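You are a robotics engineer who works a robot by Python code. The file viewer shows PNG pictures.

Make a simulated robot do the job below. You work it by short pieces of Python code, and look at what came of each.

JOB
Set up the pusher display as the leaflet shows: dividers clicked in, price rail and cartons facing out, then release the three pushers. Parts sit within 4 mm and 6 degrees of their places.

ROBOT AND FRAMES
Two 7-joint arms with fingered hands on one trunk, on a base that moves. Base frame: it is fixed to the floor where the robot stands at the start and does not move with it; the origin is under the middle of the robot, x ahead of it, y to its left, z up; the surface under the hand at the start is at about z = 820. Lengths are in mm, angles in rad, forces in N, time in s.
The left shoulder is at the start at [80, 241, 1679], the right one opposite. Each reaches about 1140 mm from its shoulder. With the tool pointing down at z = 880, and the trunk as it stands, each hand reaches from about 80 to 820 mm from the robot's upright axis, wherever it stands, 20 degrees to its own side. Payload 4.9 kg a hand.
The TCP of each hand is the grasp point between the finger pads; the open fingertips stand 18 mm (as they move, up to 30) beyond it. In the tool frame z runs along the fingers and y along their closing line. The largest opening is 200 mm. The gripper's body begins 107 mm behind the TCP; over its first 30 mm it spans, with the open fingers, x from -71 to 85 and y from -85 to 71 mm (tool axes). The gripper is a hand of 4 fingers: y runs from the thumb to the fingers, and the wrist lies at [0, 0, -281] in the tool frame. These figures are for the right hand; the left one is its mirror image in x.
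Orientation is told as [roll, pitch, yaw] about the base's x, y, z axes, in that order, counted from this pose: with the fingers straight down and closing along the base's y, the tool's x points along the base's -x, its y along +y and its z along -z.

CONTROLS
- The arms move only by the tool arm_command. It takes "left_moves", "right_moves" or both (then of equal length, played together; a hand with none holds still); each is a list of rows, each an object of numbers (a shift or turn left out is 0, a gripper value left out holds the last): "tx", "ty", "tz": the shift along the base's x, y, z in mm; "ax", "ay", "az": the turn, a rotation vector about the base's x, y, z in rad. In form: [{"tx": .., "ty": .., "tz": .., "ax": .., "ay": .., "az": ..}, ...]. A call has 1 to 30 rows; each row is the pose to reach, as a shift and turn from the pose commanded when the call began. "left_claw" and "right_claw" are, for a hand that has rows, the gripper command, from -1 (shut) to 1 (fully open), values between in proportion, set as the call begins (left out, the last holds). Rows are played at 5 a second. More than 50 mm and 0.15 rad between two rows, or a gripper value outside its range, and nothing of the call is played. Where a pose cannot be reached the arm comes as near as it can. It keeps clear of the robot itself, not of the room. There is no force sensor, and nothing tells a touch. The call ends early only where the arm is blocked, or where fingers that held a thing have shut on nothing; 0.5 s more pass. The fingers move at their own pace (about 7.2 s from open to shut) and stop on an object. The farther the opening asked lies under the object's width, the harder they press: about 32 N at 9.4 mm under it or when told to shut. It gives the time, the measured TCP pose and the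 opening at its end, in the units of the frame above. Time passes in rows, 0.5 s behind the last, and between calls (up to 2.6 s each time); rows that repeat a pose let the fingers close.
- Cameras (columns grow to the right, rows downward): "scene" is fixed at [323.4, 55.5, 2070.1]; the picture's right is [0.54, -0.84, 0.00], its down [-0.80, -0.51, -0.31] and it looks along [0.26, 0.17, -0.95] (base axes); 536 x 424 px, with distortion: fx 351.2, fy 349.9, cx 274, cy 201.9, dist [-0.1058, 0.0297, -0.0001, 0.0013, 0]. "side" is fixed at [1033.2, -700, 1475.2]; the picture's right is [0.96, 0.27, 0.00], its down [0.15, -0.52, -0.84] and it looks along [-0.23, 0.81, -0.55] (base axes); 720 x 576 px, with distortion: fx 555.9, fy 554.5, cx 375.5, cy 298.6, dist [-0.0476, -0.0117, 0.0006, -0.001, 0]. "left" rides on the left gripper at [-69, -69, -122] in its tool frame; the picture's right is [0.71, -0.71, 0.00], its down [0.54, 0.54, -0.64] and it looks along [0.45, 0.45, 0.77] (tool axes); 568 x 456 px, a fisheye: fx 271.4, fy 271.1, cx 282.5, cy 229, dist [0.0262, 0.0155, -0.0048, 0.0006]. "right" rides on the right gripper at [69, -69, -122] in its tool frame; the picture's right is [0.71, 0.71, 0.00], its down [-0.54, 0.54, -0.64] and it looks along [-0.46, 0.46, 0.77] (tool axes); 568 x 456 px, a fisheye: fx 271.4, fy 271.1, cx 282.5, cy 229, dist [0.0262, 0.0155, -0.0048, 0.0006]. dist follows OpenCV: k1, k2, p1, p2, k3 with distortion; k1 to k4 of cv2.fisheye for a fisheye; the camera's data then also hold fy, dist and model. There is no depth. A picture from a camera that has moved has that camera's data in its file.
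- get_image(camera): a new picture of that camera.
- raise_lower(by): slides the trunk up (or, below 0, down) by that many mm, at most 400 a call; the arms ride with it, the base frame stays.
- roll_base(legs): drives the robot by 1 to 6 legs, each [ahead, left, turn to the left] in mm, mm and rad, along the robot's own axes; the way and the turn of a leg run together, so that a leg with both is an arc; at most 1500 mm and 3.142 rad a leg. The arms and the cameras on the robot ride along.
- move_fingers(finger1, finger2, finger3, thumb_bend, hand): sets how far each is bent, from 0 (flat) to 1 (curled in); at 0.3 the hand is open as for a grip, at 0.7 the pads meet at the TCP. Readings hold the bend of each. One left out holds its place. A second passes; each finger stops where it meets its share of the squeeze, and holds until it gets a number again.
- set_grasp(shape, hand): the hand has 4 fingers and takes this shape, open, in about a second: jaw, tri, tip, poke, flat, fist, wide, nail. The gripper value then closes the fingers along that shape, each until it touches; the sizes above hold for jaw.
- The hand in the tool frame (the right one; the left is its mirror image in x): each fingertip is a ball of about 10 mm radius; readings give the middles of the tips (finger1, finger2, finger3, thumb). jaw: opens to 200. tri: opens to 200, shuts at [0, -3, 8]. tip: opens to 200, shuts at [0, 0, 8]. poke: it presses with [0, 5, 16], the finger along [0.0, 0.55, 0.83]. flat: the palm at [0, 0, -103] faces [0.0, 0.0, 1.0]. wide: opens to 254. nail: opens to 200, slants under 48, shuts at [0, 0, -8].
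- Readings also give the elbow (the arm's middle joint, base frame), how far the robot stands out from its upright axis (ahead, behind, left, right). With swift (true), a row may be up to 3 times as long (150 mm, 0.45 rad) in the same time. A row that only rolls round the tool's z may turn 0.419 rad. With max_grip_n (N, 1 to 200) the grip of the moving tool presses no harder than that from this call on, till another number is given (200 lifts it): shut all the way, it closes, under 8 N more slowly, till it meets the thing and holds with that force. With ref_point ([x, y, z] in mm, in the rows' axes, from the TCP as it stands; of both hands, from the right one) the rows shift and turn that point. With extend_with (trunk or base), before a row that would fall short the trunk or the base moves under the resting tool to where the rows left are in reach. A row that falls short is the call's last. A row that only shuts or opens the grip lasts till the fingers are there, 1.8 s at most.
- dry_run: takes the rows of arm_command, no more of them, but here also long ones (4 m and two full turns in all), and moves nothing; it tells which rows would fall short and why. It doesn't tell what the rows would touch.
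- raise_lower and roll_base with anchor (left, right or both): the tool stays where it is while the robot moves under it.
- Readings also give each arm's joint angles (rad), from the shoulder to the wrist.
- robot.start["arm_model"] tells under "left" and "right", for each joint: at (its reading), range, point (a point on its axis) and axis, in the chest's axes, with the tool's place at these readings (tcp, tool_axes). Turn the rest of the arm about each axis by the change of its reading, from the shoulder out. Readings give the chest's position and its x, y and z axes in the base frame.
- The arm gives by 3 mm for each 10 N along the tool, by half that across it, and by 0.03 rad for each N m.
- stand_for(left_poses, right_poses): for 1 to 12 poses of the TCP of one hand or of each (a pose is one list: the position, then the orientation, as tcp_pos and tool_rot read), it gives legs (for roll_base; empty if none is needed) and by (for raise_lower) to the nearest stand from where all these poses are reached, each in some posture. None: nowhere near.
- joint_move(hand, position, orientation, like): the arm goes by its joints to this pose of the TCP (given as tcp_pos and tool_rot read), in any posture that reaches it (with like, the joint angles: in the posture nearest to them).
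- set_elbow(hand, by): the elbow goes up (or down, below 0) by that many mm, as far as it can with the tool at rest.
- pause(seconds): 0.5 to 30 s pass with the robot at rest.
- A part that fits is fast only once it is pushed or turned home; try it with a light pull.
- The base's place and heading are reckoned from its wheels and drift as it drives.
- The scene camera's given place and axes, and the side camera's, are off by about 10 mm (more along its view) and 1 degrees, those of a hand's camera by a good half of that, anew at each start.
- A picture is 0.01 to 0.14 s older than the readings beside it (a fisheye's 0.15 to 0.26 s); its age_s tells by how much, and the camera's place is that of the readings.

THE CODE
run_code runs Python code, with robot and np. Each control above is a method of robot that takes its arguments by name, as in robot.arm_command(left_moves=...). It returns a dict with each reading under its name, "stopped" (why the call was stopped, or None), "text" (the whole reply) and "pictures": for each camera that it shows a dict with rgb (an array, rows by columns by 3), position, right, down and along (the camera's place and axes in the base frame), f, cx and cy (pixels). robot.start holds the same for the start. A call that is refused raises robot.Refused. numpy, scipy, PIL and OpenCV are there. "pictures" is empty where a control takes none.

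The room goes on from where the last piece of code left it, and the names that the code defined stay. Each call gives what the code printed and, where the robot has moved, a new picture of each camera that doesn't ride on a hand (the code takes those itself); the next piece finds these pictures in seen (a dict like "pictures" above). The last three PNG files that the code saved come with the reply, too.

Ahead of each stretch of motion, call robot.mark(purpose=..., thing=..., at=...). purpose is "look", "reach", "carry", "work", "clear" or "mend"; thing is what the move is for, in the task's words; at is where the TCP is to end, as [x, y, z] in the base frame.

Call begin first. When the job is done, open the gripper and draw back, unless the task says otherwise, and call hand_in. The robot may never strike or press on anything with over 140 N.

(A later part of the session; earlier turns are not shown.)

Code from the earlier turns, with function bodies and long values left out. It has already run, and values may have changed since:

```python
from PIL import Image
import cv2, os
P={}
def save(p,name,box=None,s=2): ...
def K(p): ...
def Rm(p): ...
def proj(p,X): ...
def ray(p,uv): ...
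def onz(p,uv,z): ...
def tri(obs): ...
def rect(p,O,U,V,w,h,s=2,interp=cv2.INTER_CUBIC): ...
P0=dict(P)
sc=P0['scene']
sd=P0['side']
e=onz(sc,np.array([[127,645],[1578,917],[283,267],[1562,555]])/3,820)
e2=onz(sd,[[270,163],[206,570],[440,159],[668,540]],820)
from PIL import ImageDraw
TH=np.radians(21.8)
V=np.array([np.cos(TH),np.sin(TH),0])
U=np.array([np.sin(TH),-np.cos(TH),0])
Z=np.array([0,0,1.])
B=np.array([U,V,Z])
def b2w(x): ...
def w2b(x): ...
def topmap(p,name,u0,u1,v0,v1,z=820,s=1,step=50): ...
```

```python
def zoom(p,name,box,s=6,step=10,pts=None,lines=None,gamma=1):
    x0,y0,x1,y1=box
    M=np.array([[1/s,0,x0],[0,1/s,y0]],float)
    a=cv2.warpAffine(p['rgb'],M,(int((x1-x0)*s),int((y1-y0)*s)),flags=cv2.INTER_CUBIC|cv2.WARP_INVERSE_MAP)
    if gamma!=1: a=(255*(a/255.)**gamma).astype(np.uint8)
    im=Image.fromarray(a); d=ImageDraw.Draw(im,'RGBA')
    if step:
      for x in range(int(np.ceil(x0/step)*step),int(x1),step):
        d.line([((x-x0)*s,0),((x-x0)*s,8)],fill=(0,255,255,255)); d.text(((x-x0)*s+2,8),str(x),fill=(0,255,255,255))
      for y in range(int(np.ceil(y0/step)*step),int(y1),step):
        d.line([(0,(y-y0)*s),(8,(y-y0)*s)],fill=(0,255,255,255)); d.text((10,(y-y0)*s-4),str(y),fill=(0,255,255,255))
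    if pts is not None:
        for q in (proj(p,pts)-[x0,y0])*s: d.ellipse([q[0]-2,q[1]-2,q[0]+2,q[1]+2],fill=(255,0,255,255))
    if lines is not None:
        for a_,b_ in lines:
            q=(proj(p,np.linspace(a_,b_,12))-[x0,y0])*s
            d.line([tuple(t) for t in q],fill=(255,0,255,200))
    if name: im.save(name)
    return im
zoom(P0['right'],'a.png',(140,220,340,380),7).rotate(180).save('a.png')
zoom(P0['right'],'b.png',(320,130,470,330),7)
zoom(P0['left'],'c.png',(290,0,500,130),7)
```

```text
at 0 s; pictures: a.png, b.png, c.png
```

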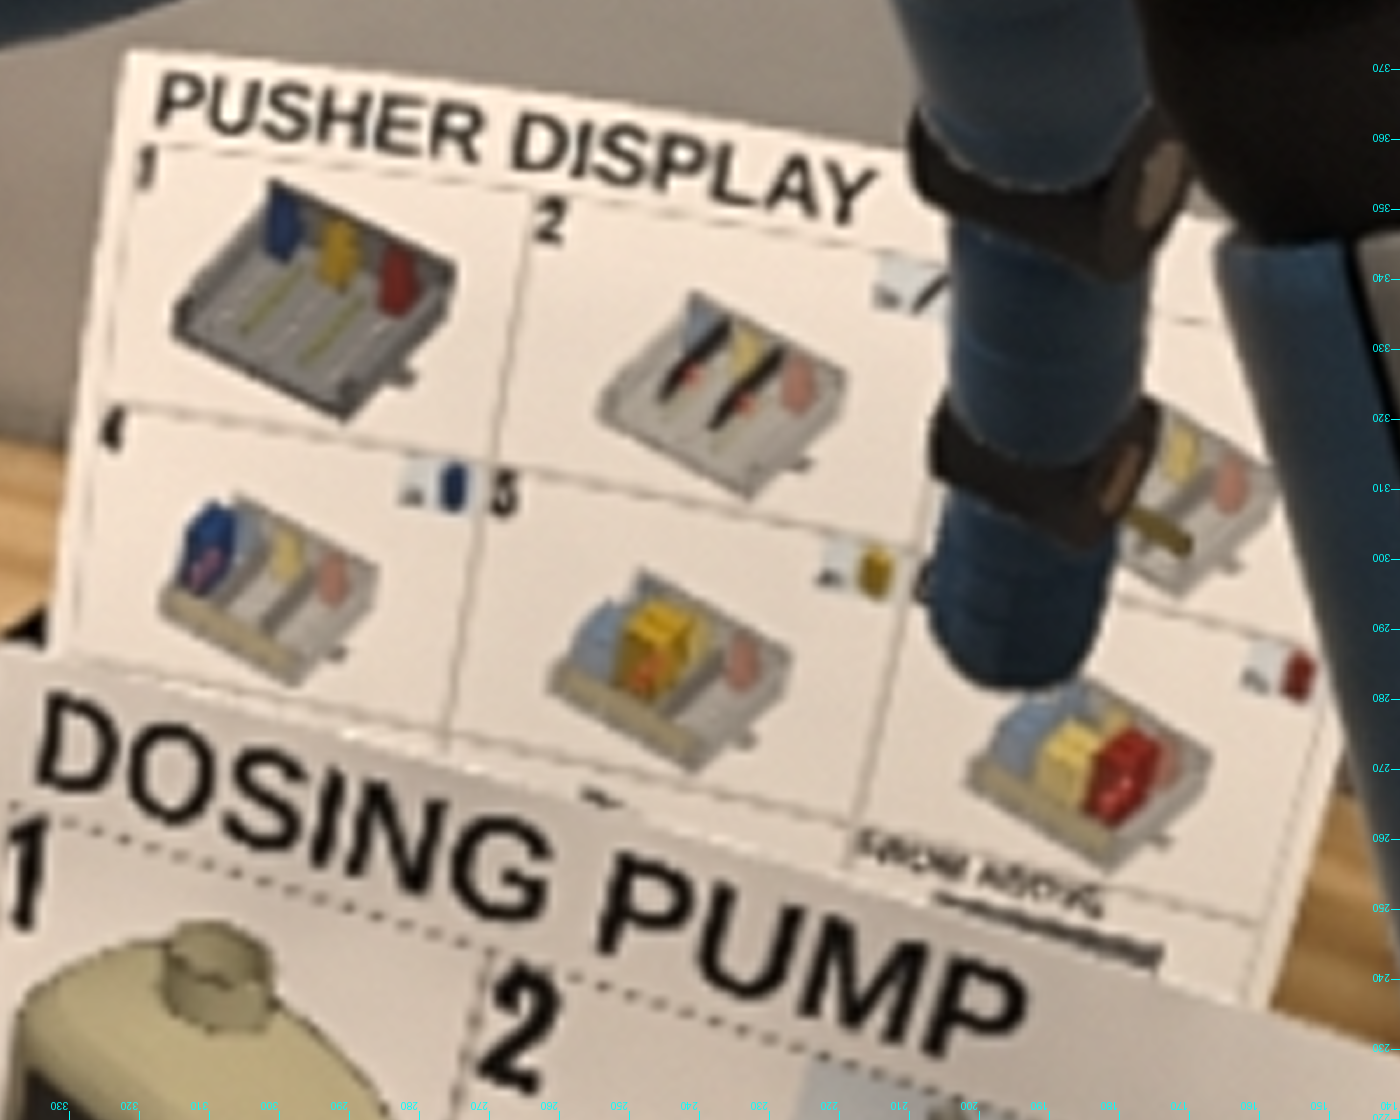

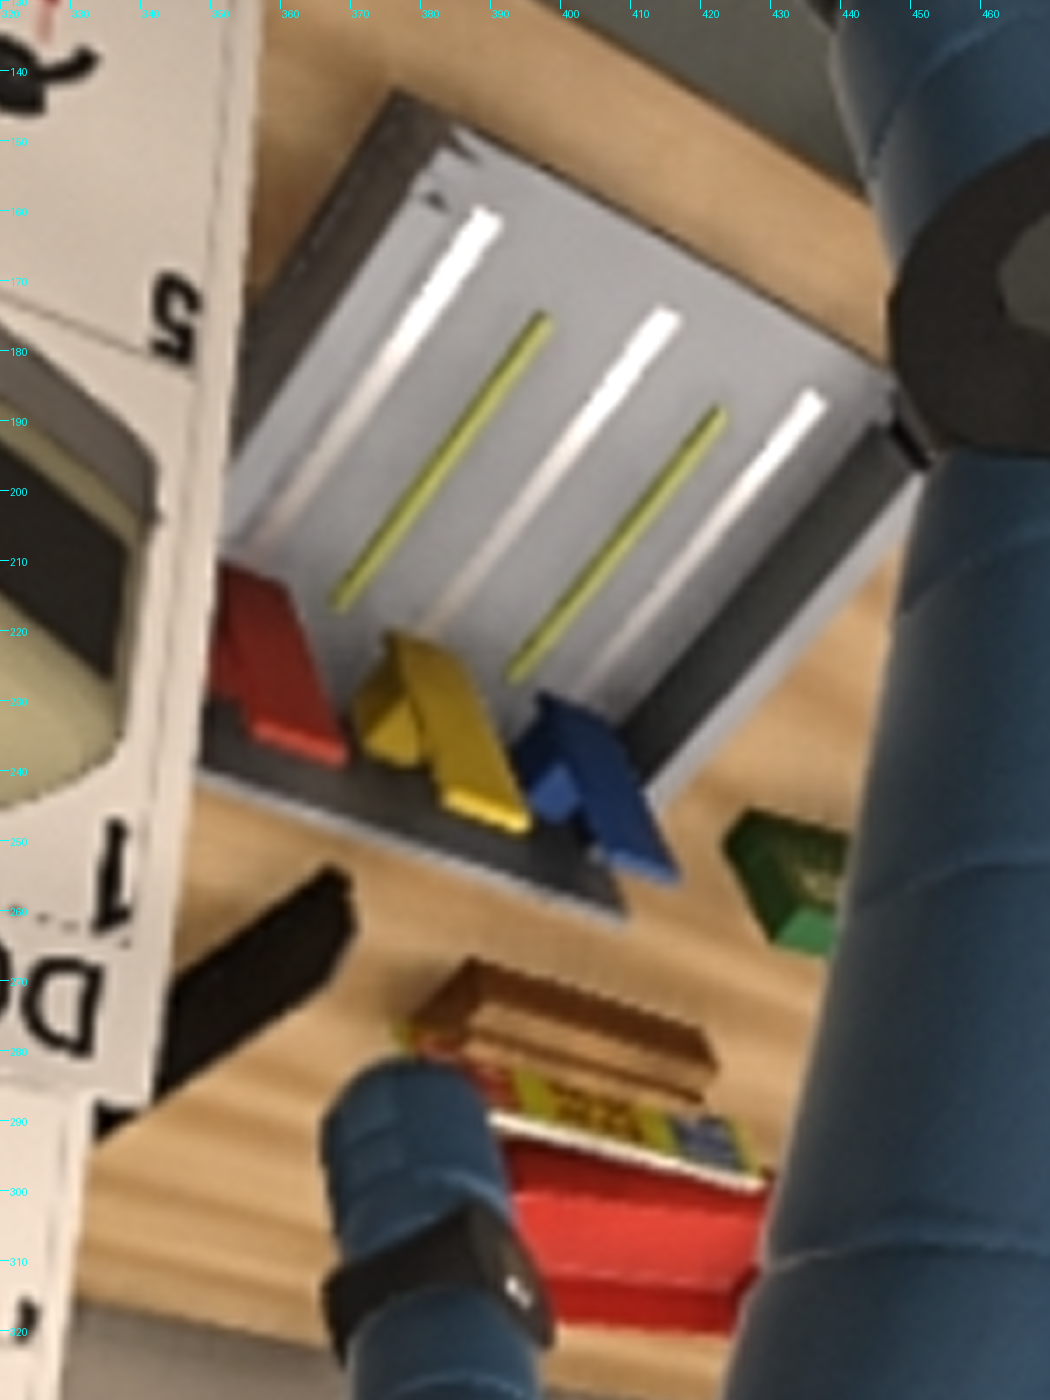

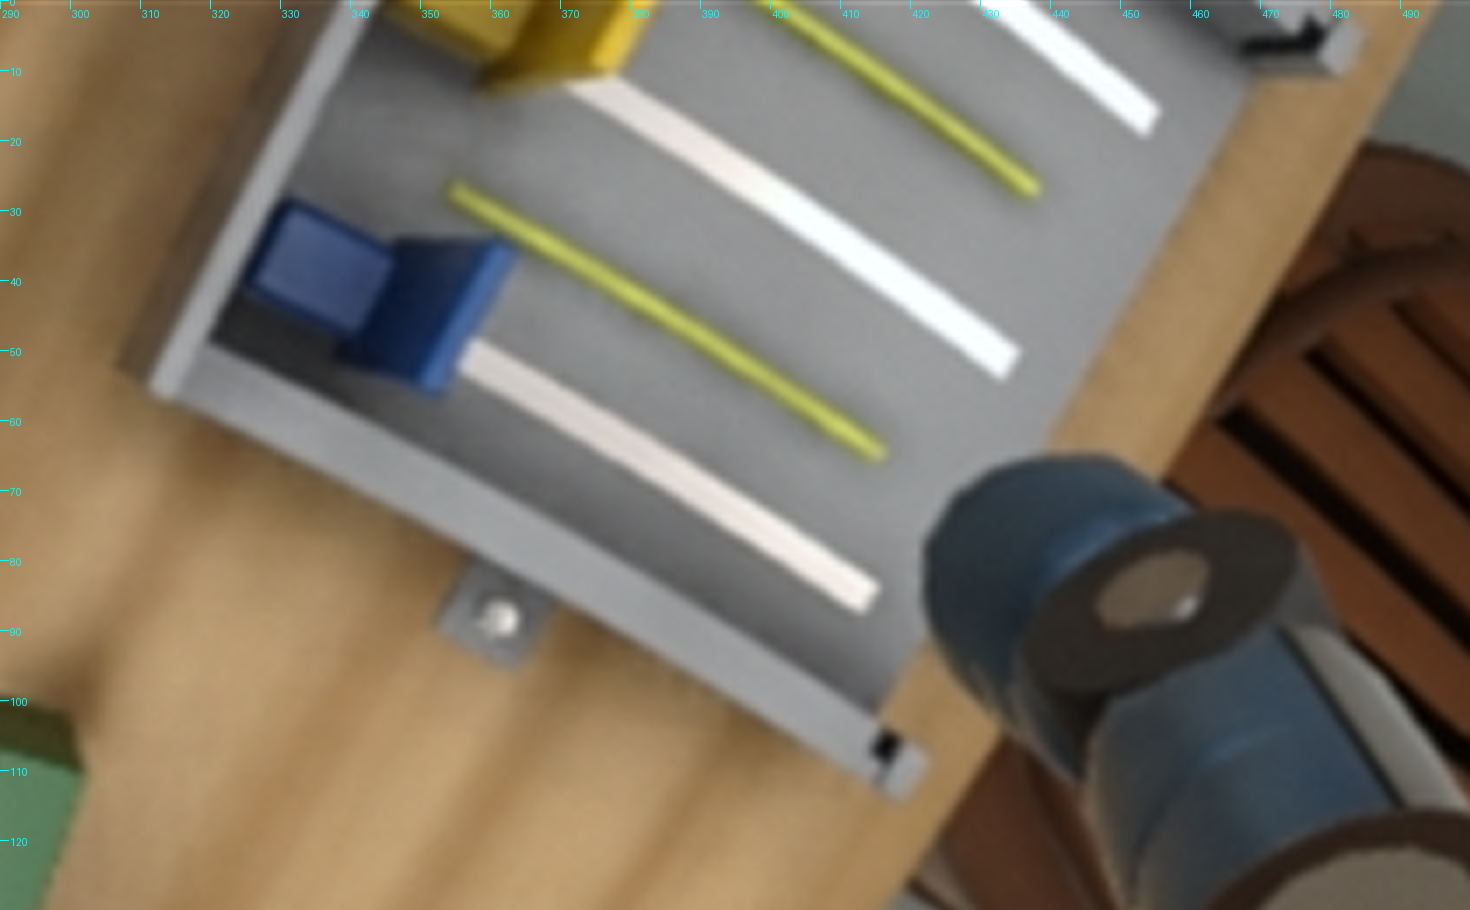

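```python
zoom(sc,'a.png',(150,90,310,265),8)
zoom(sd,'b.png',(220,330,460,576),5.5)
zoom(sd,'c.png',(440,330,680,576),5.5)
```

```text
at 0 s; pictures: a.png, b.png, c.png
```

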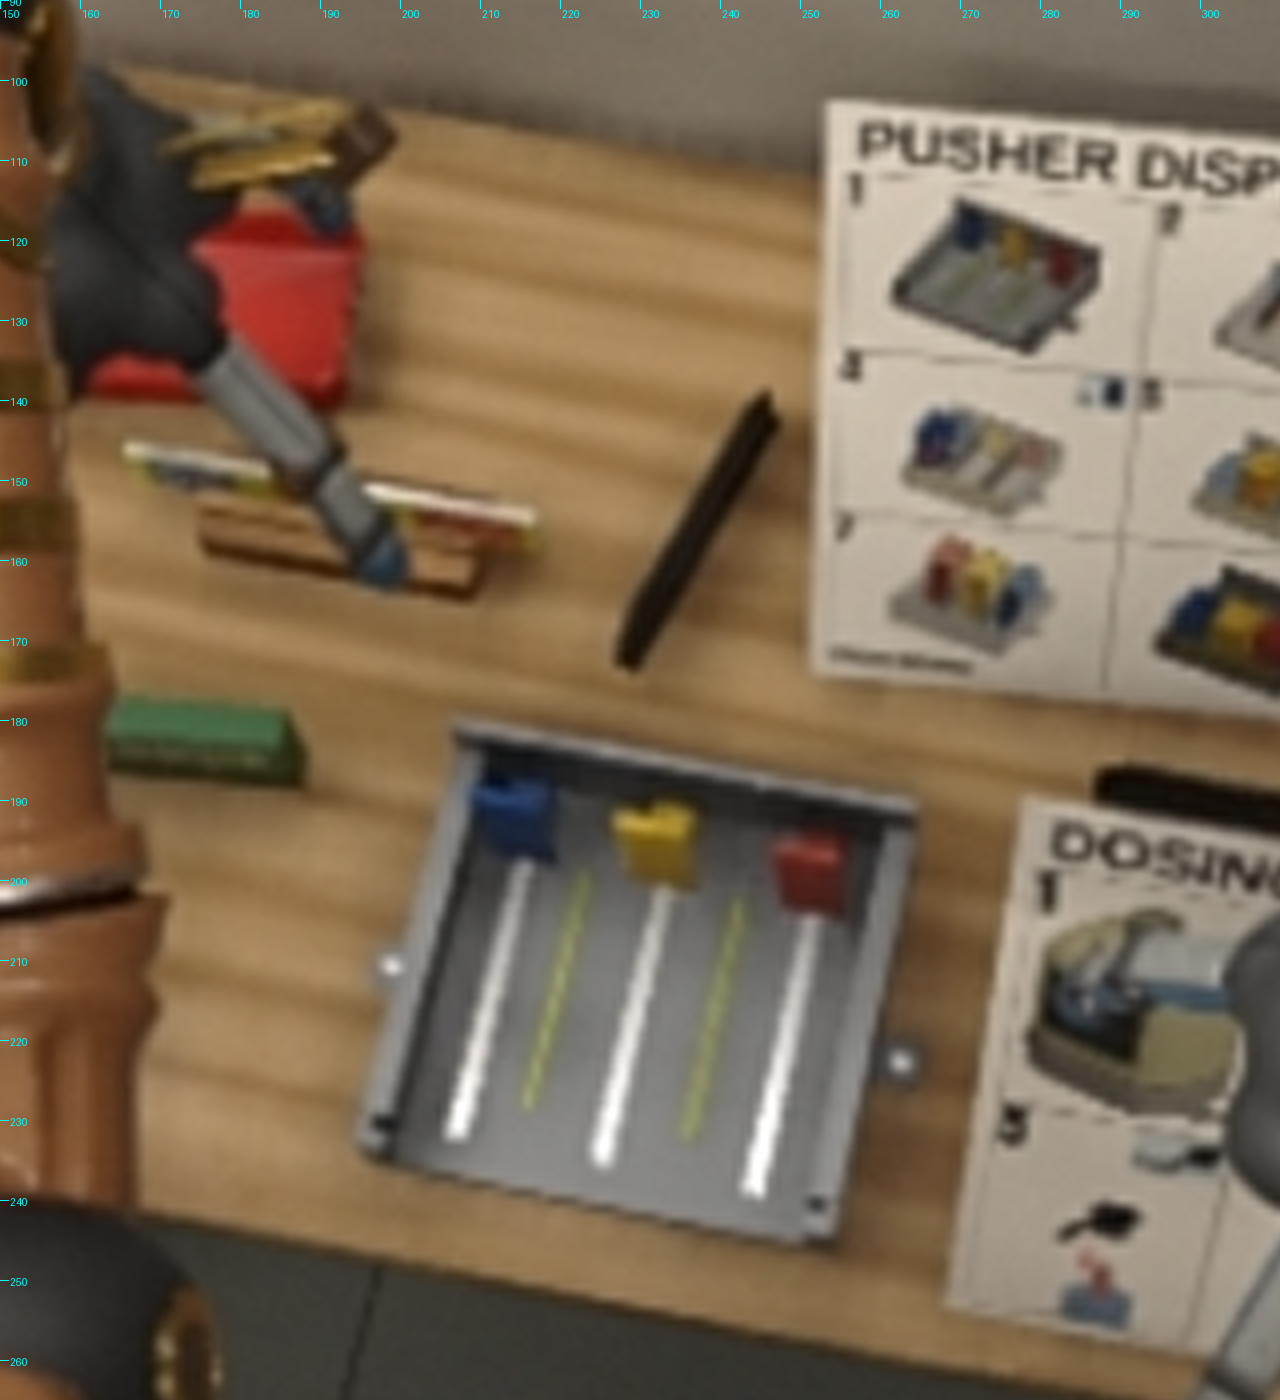

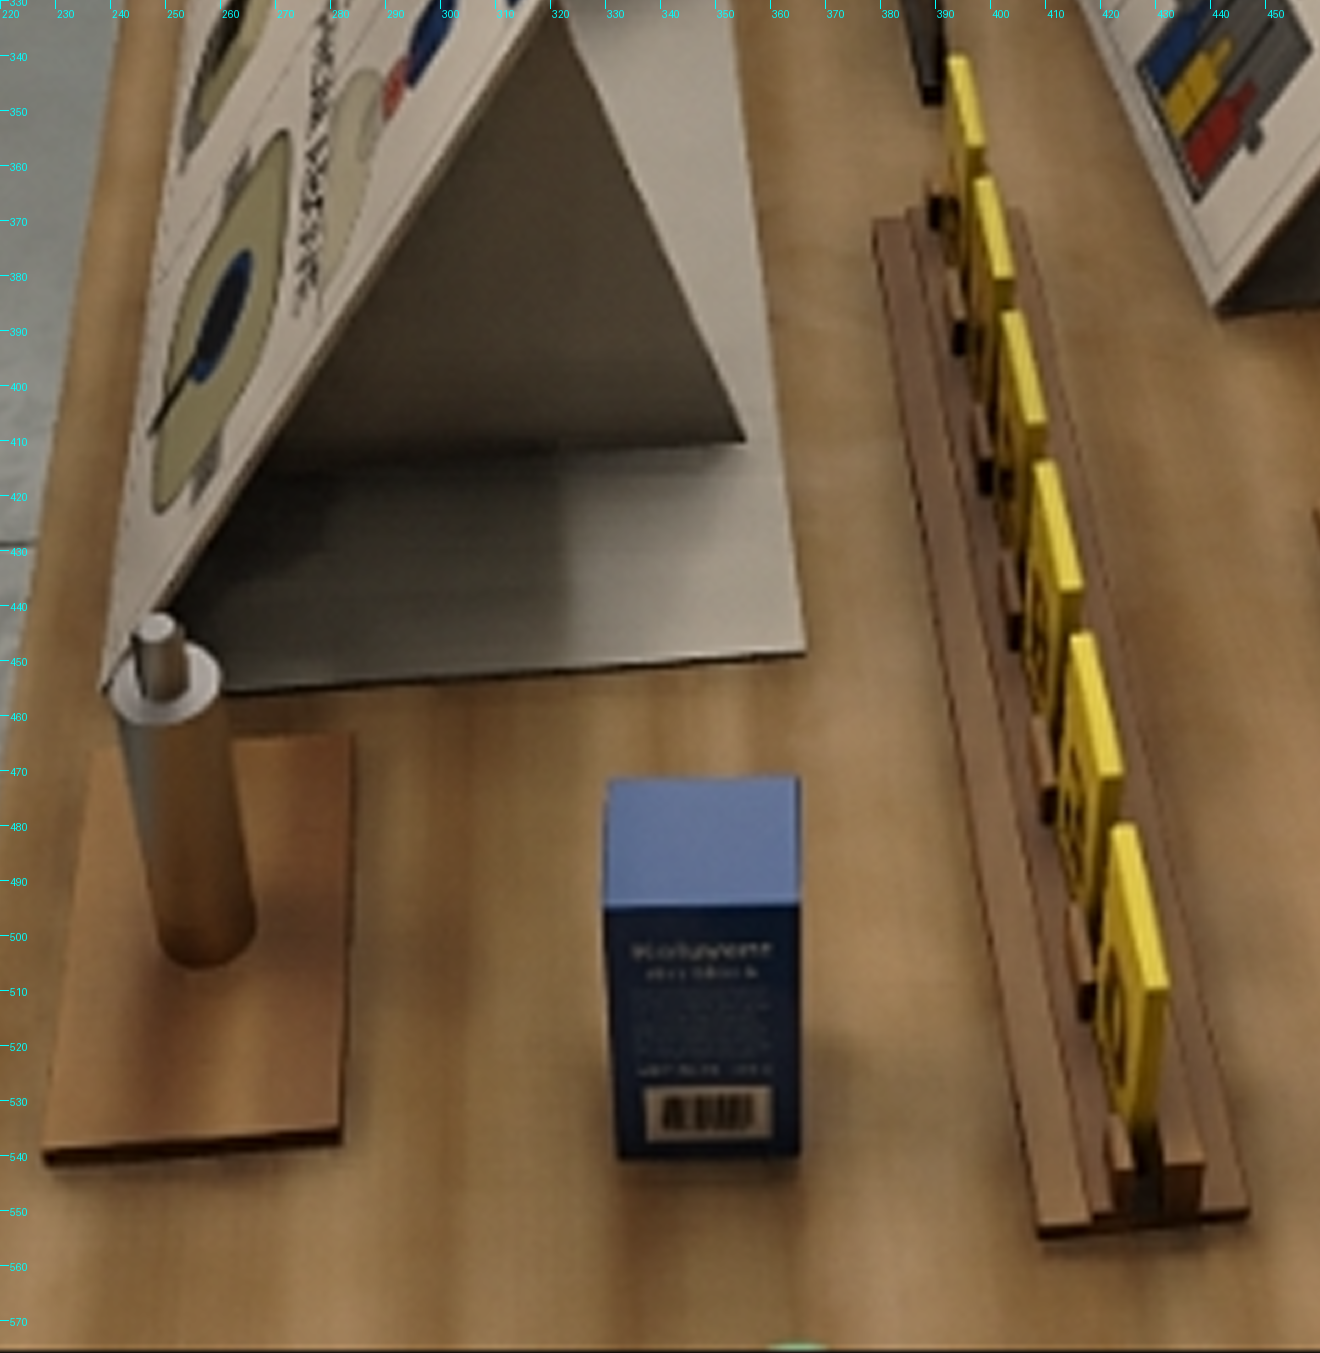

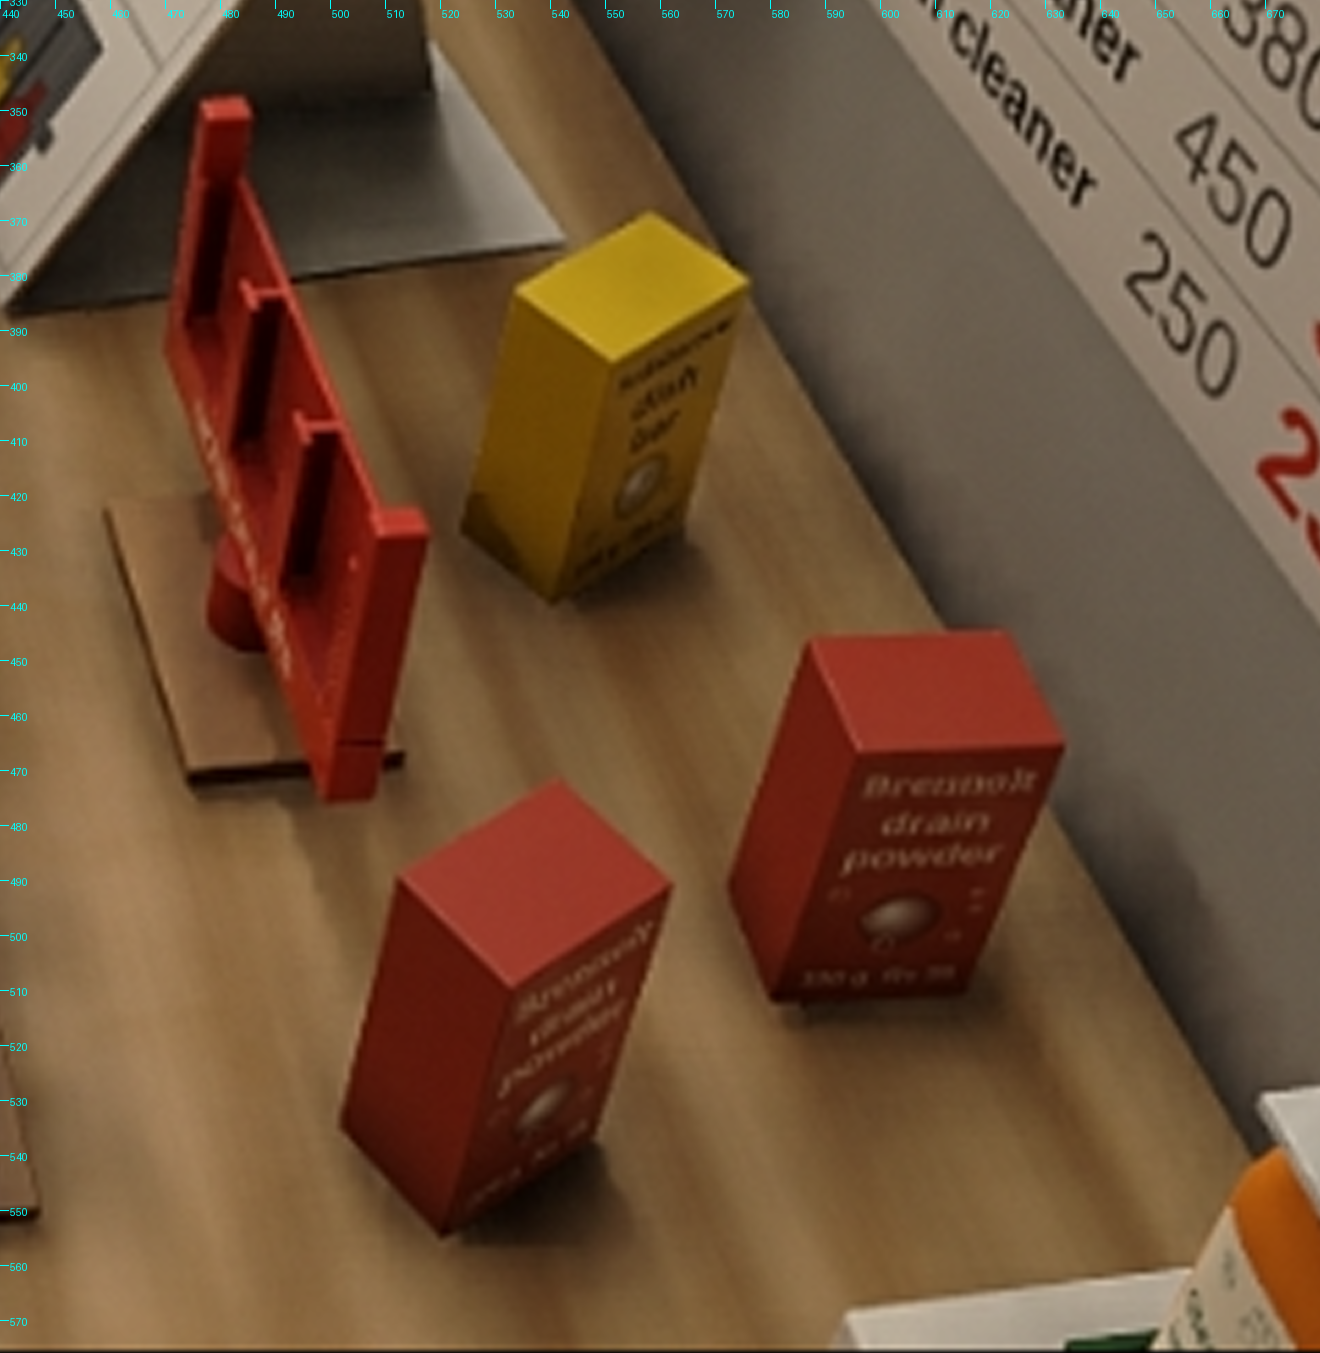

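```python
zoom(sc,'a.png',(360,100,536,310),7)
zoom(P0['right'],'b.png',(0,10,180,240),6)
zoom(P0['left'],'c.png',(110,0,380,320),4.5)
```

```text
at 0 s; pictures: a.png, b.png, c.png
```

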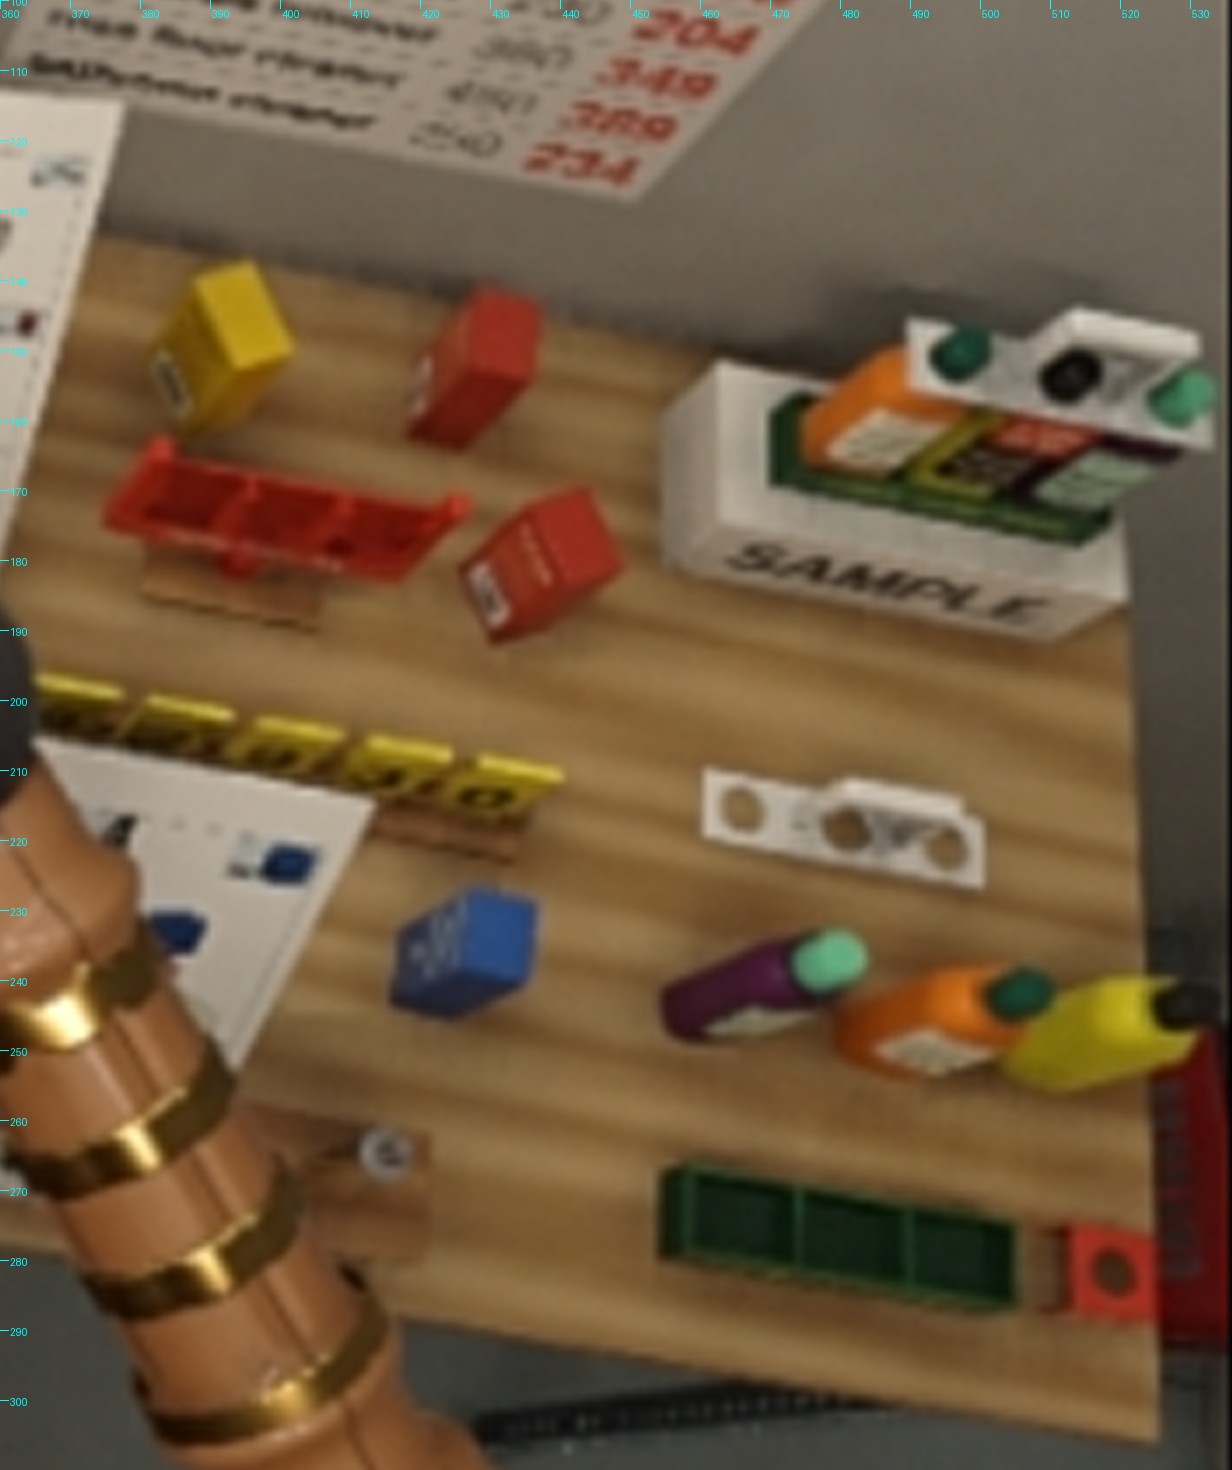

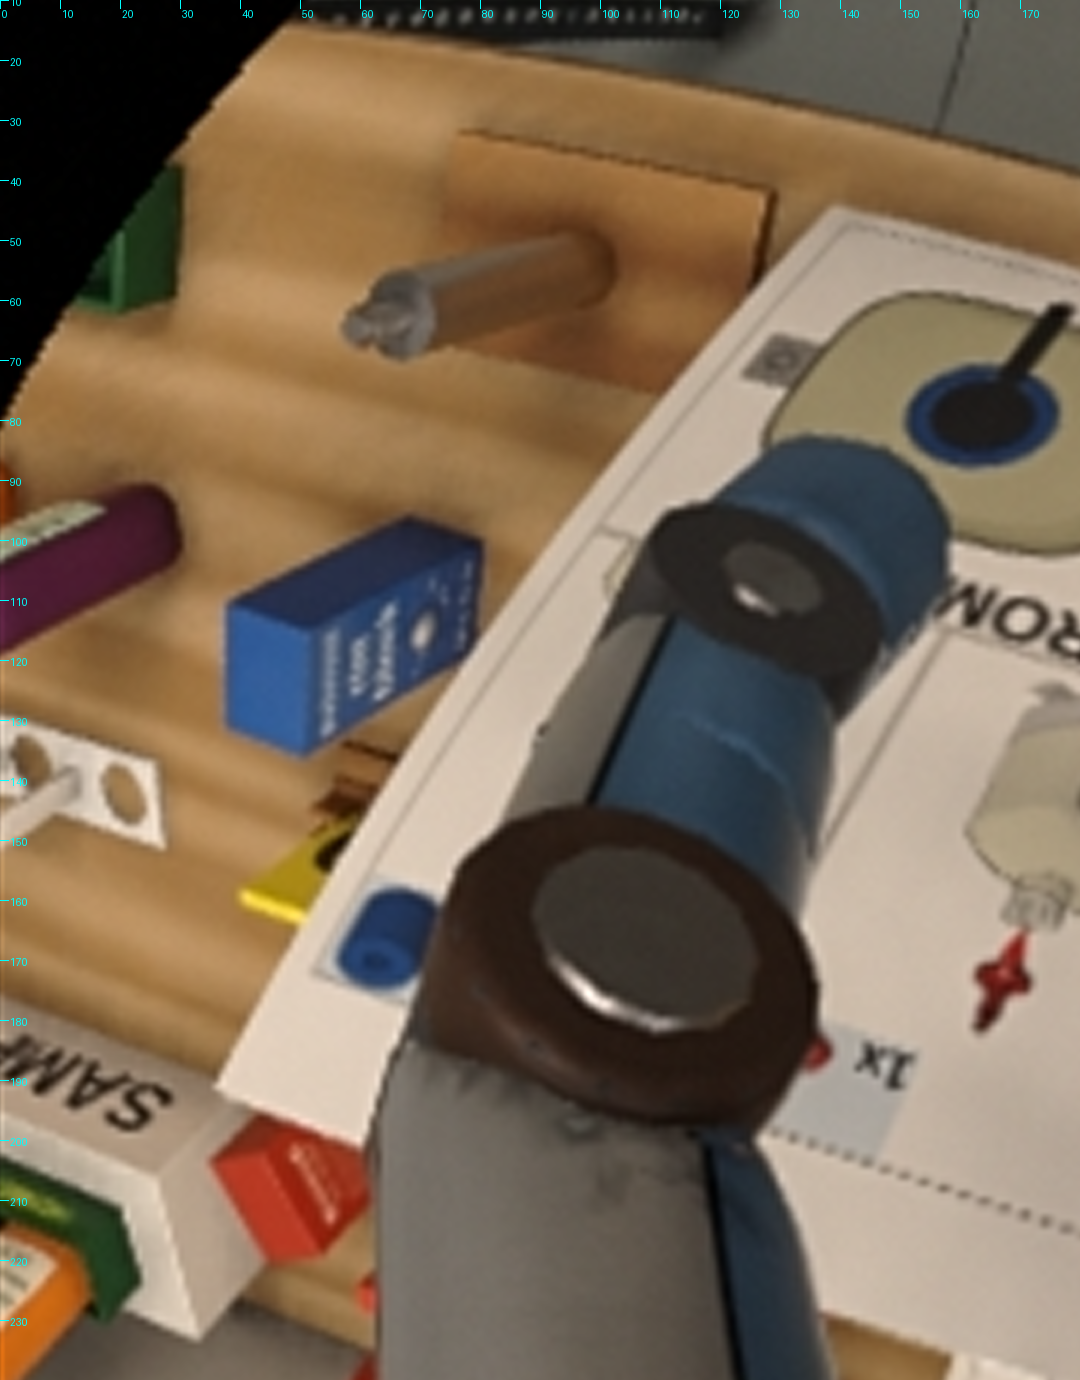

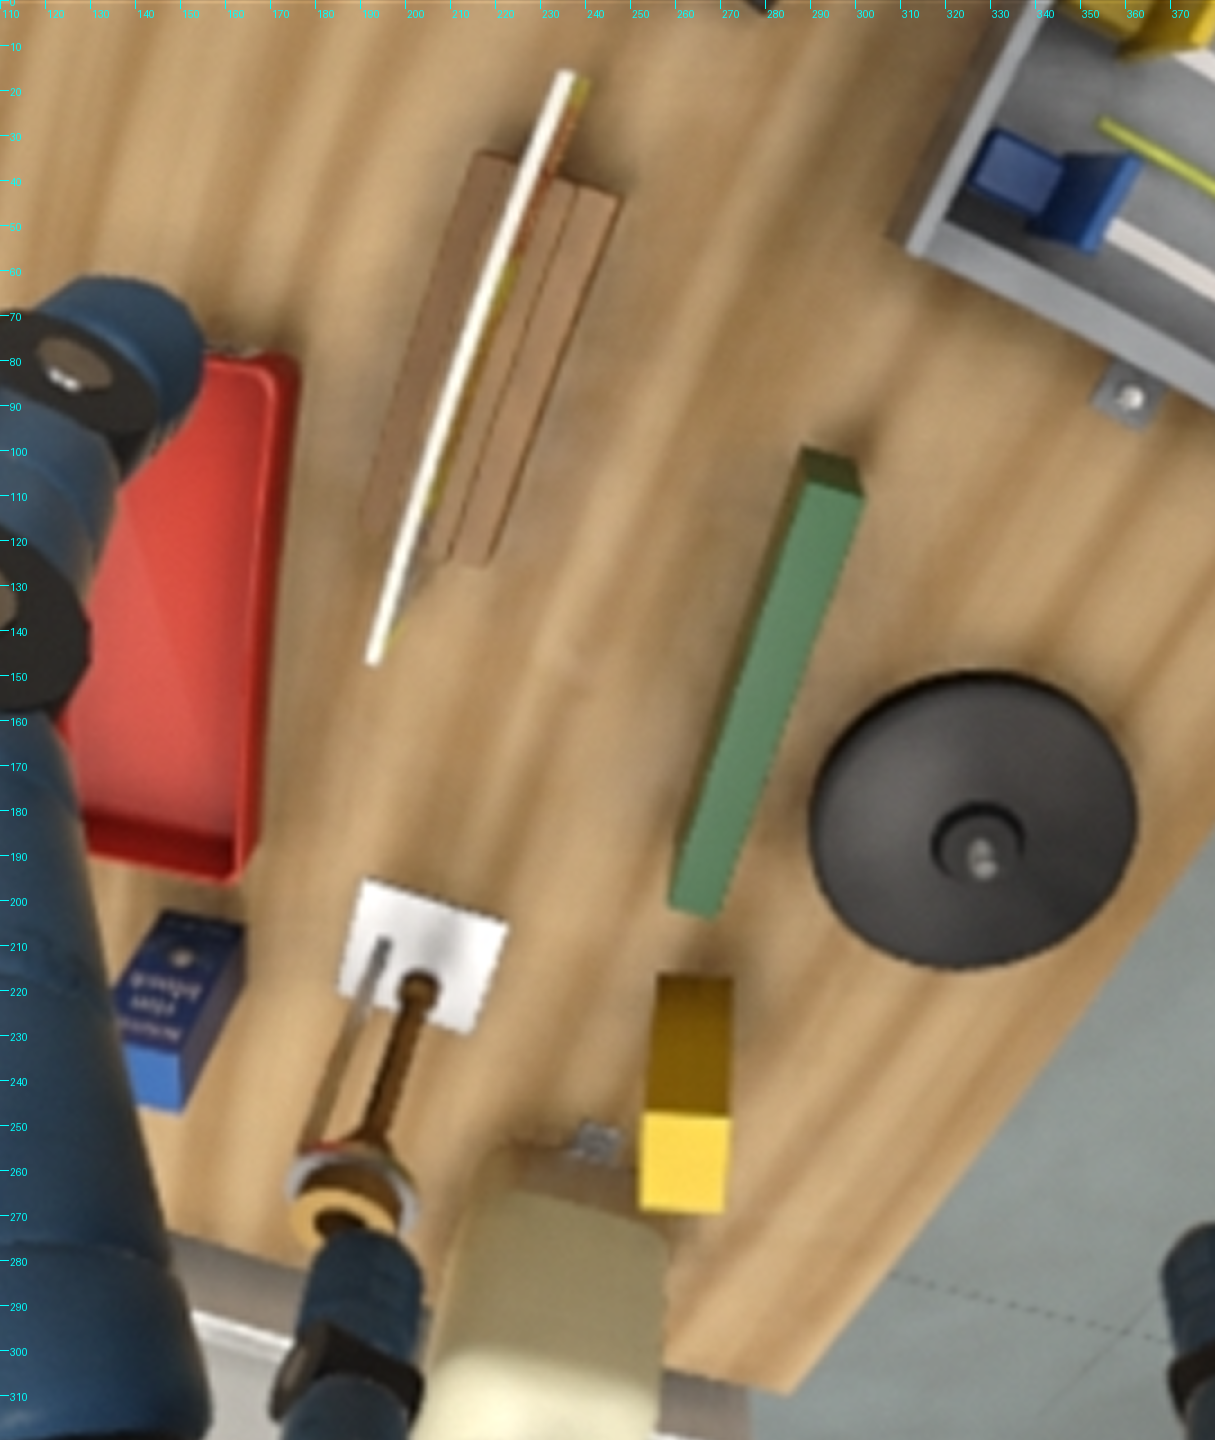

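```python
zoom(sd,'a.png',(255,140,425,360),7,gamma=.75)
zoom(sc,'b.png',(30,75,170,230),8)
zoom(sd,'c.png',(370,140,570,400),5.5,gamma=.75)
```

```text
at 0 s; pictures: a.png, b.png, c.png
```

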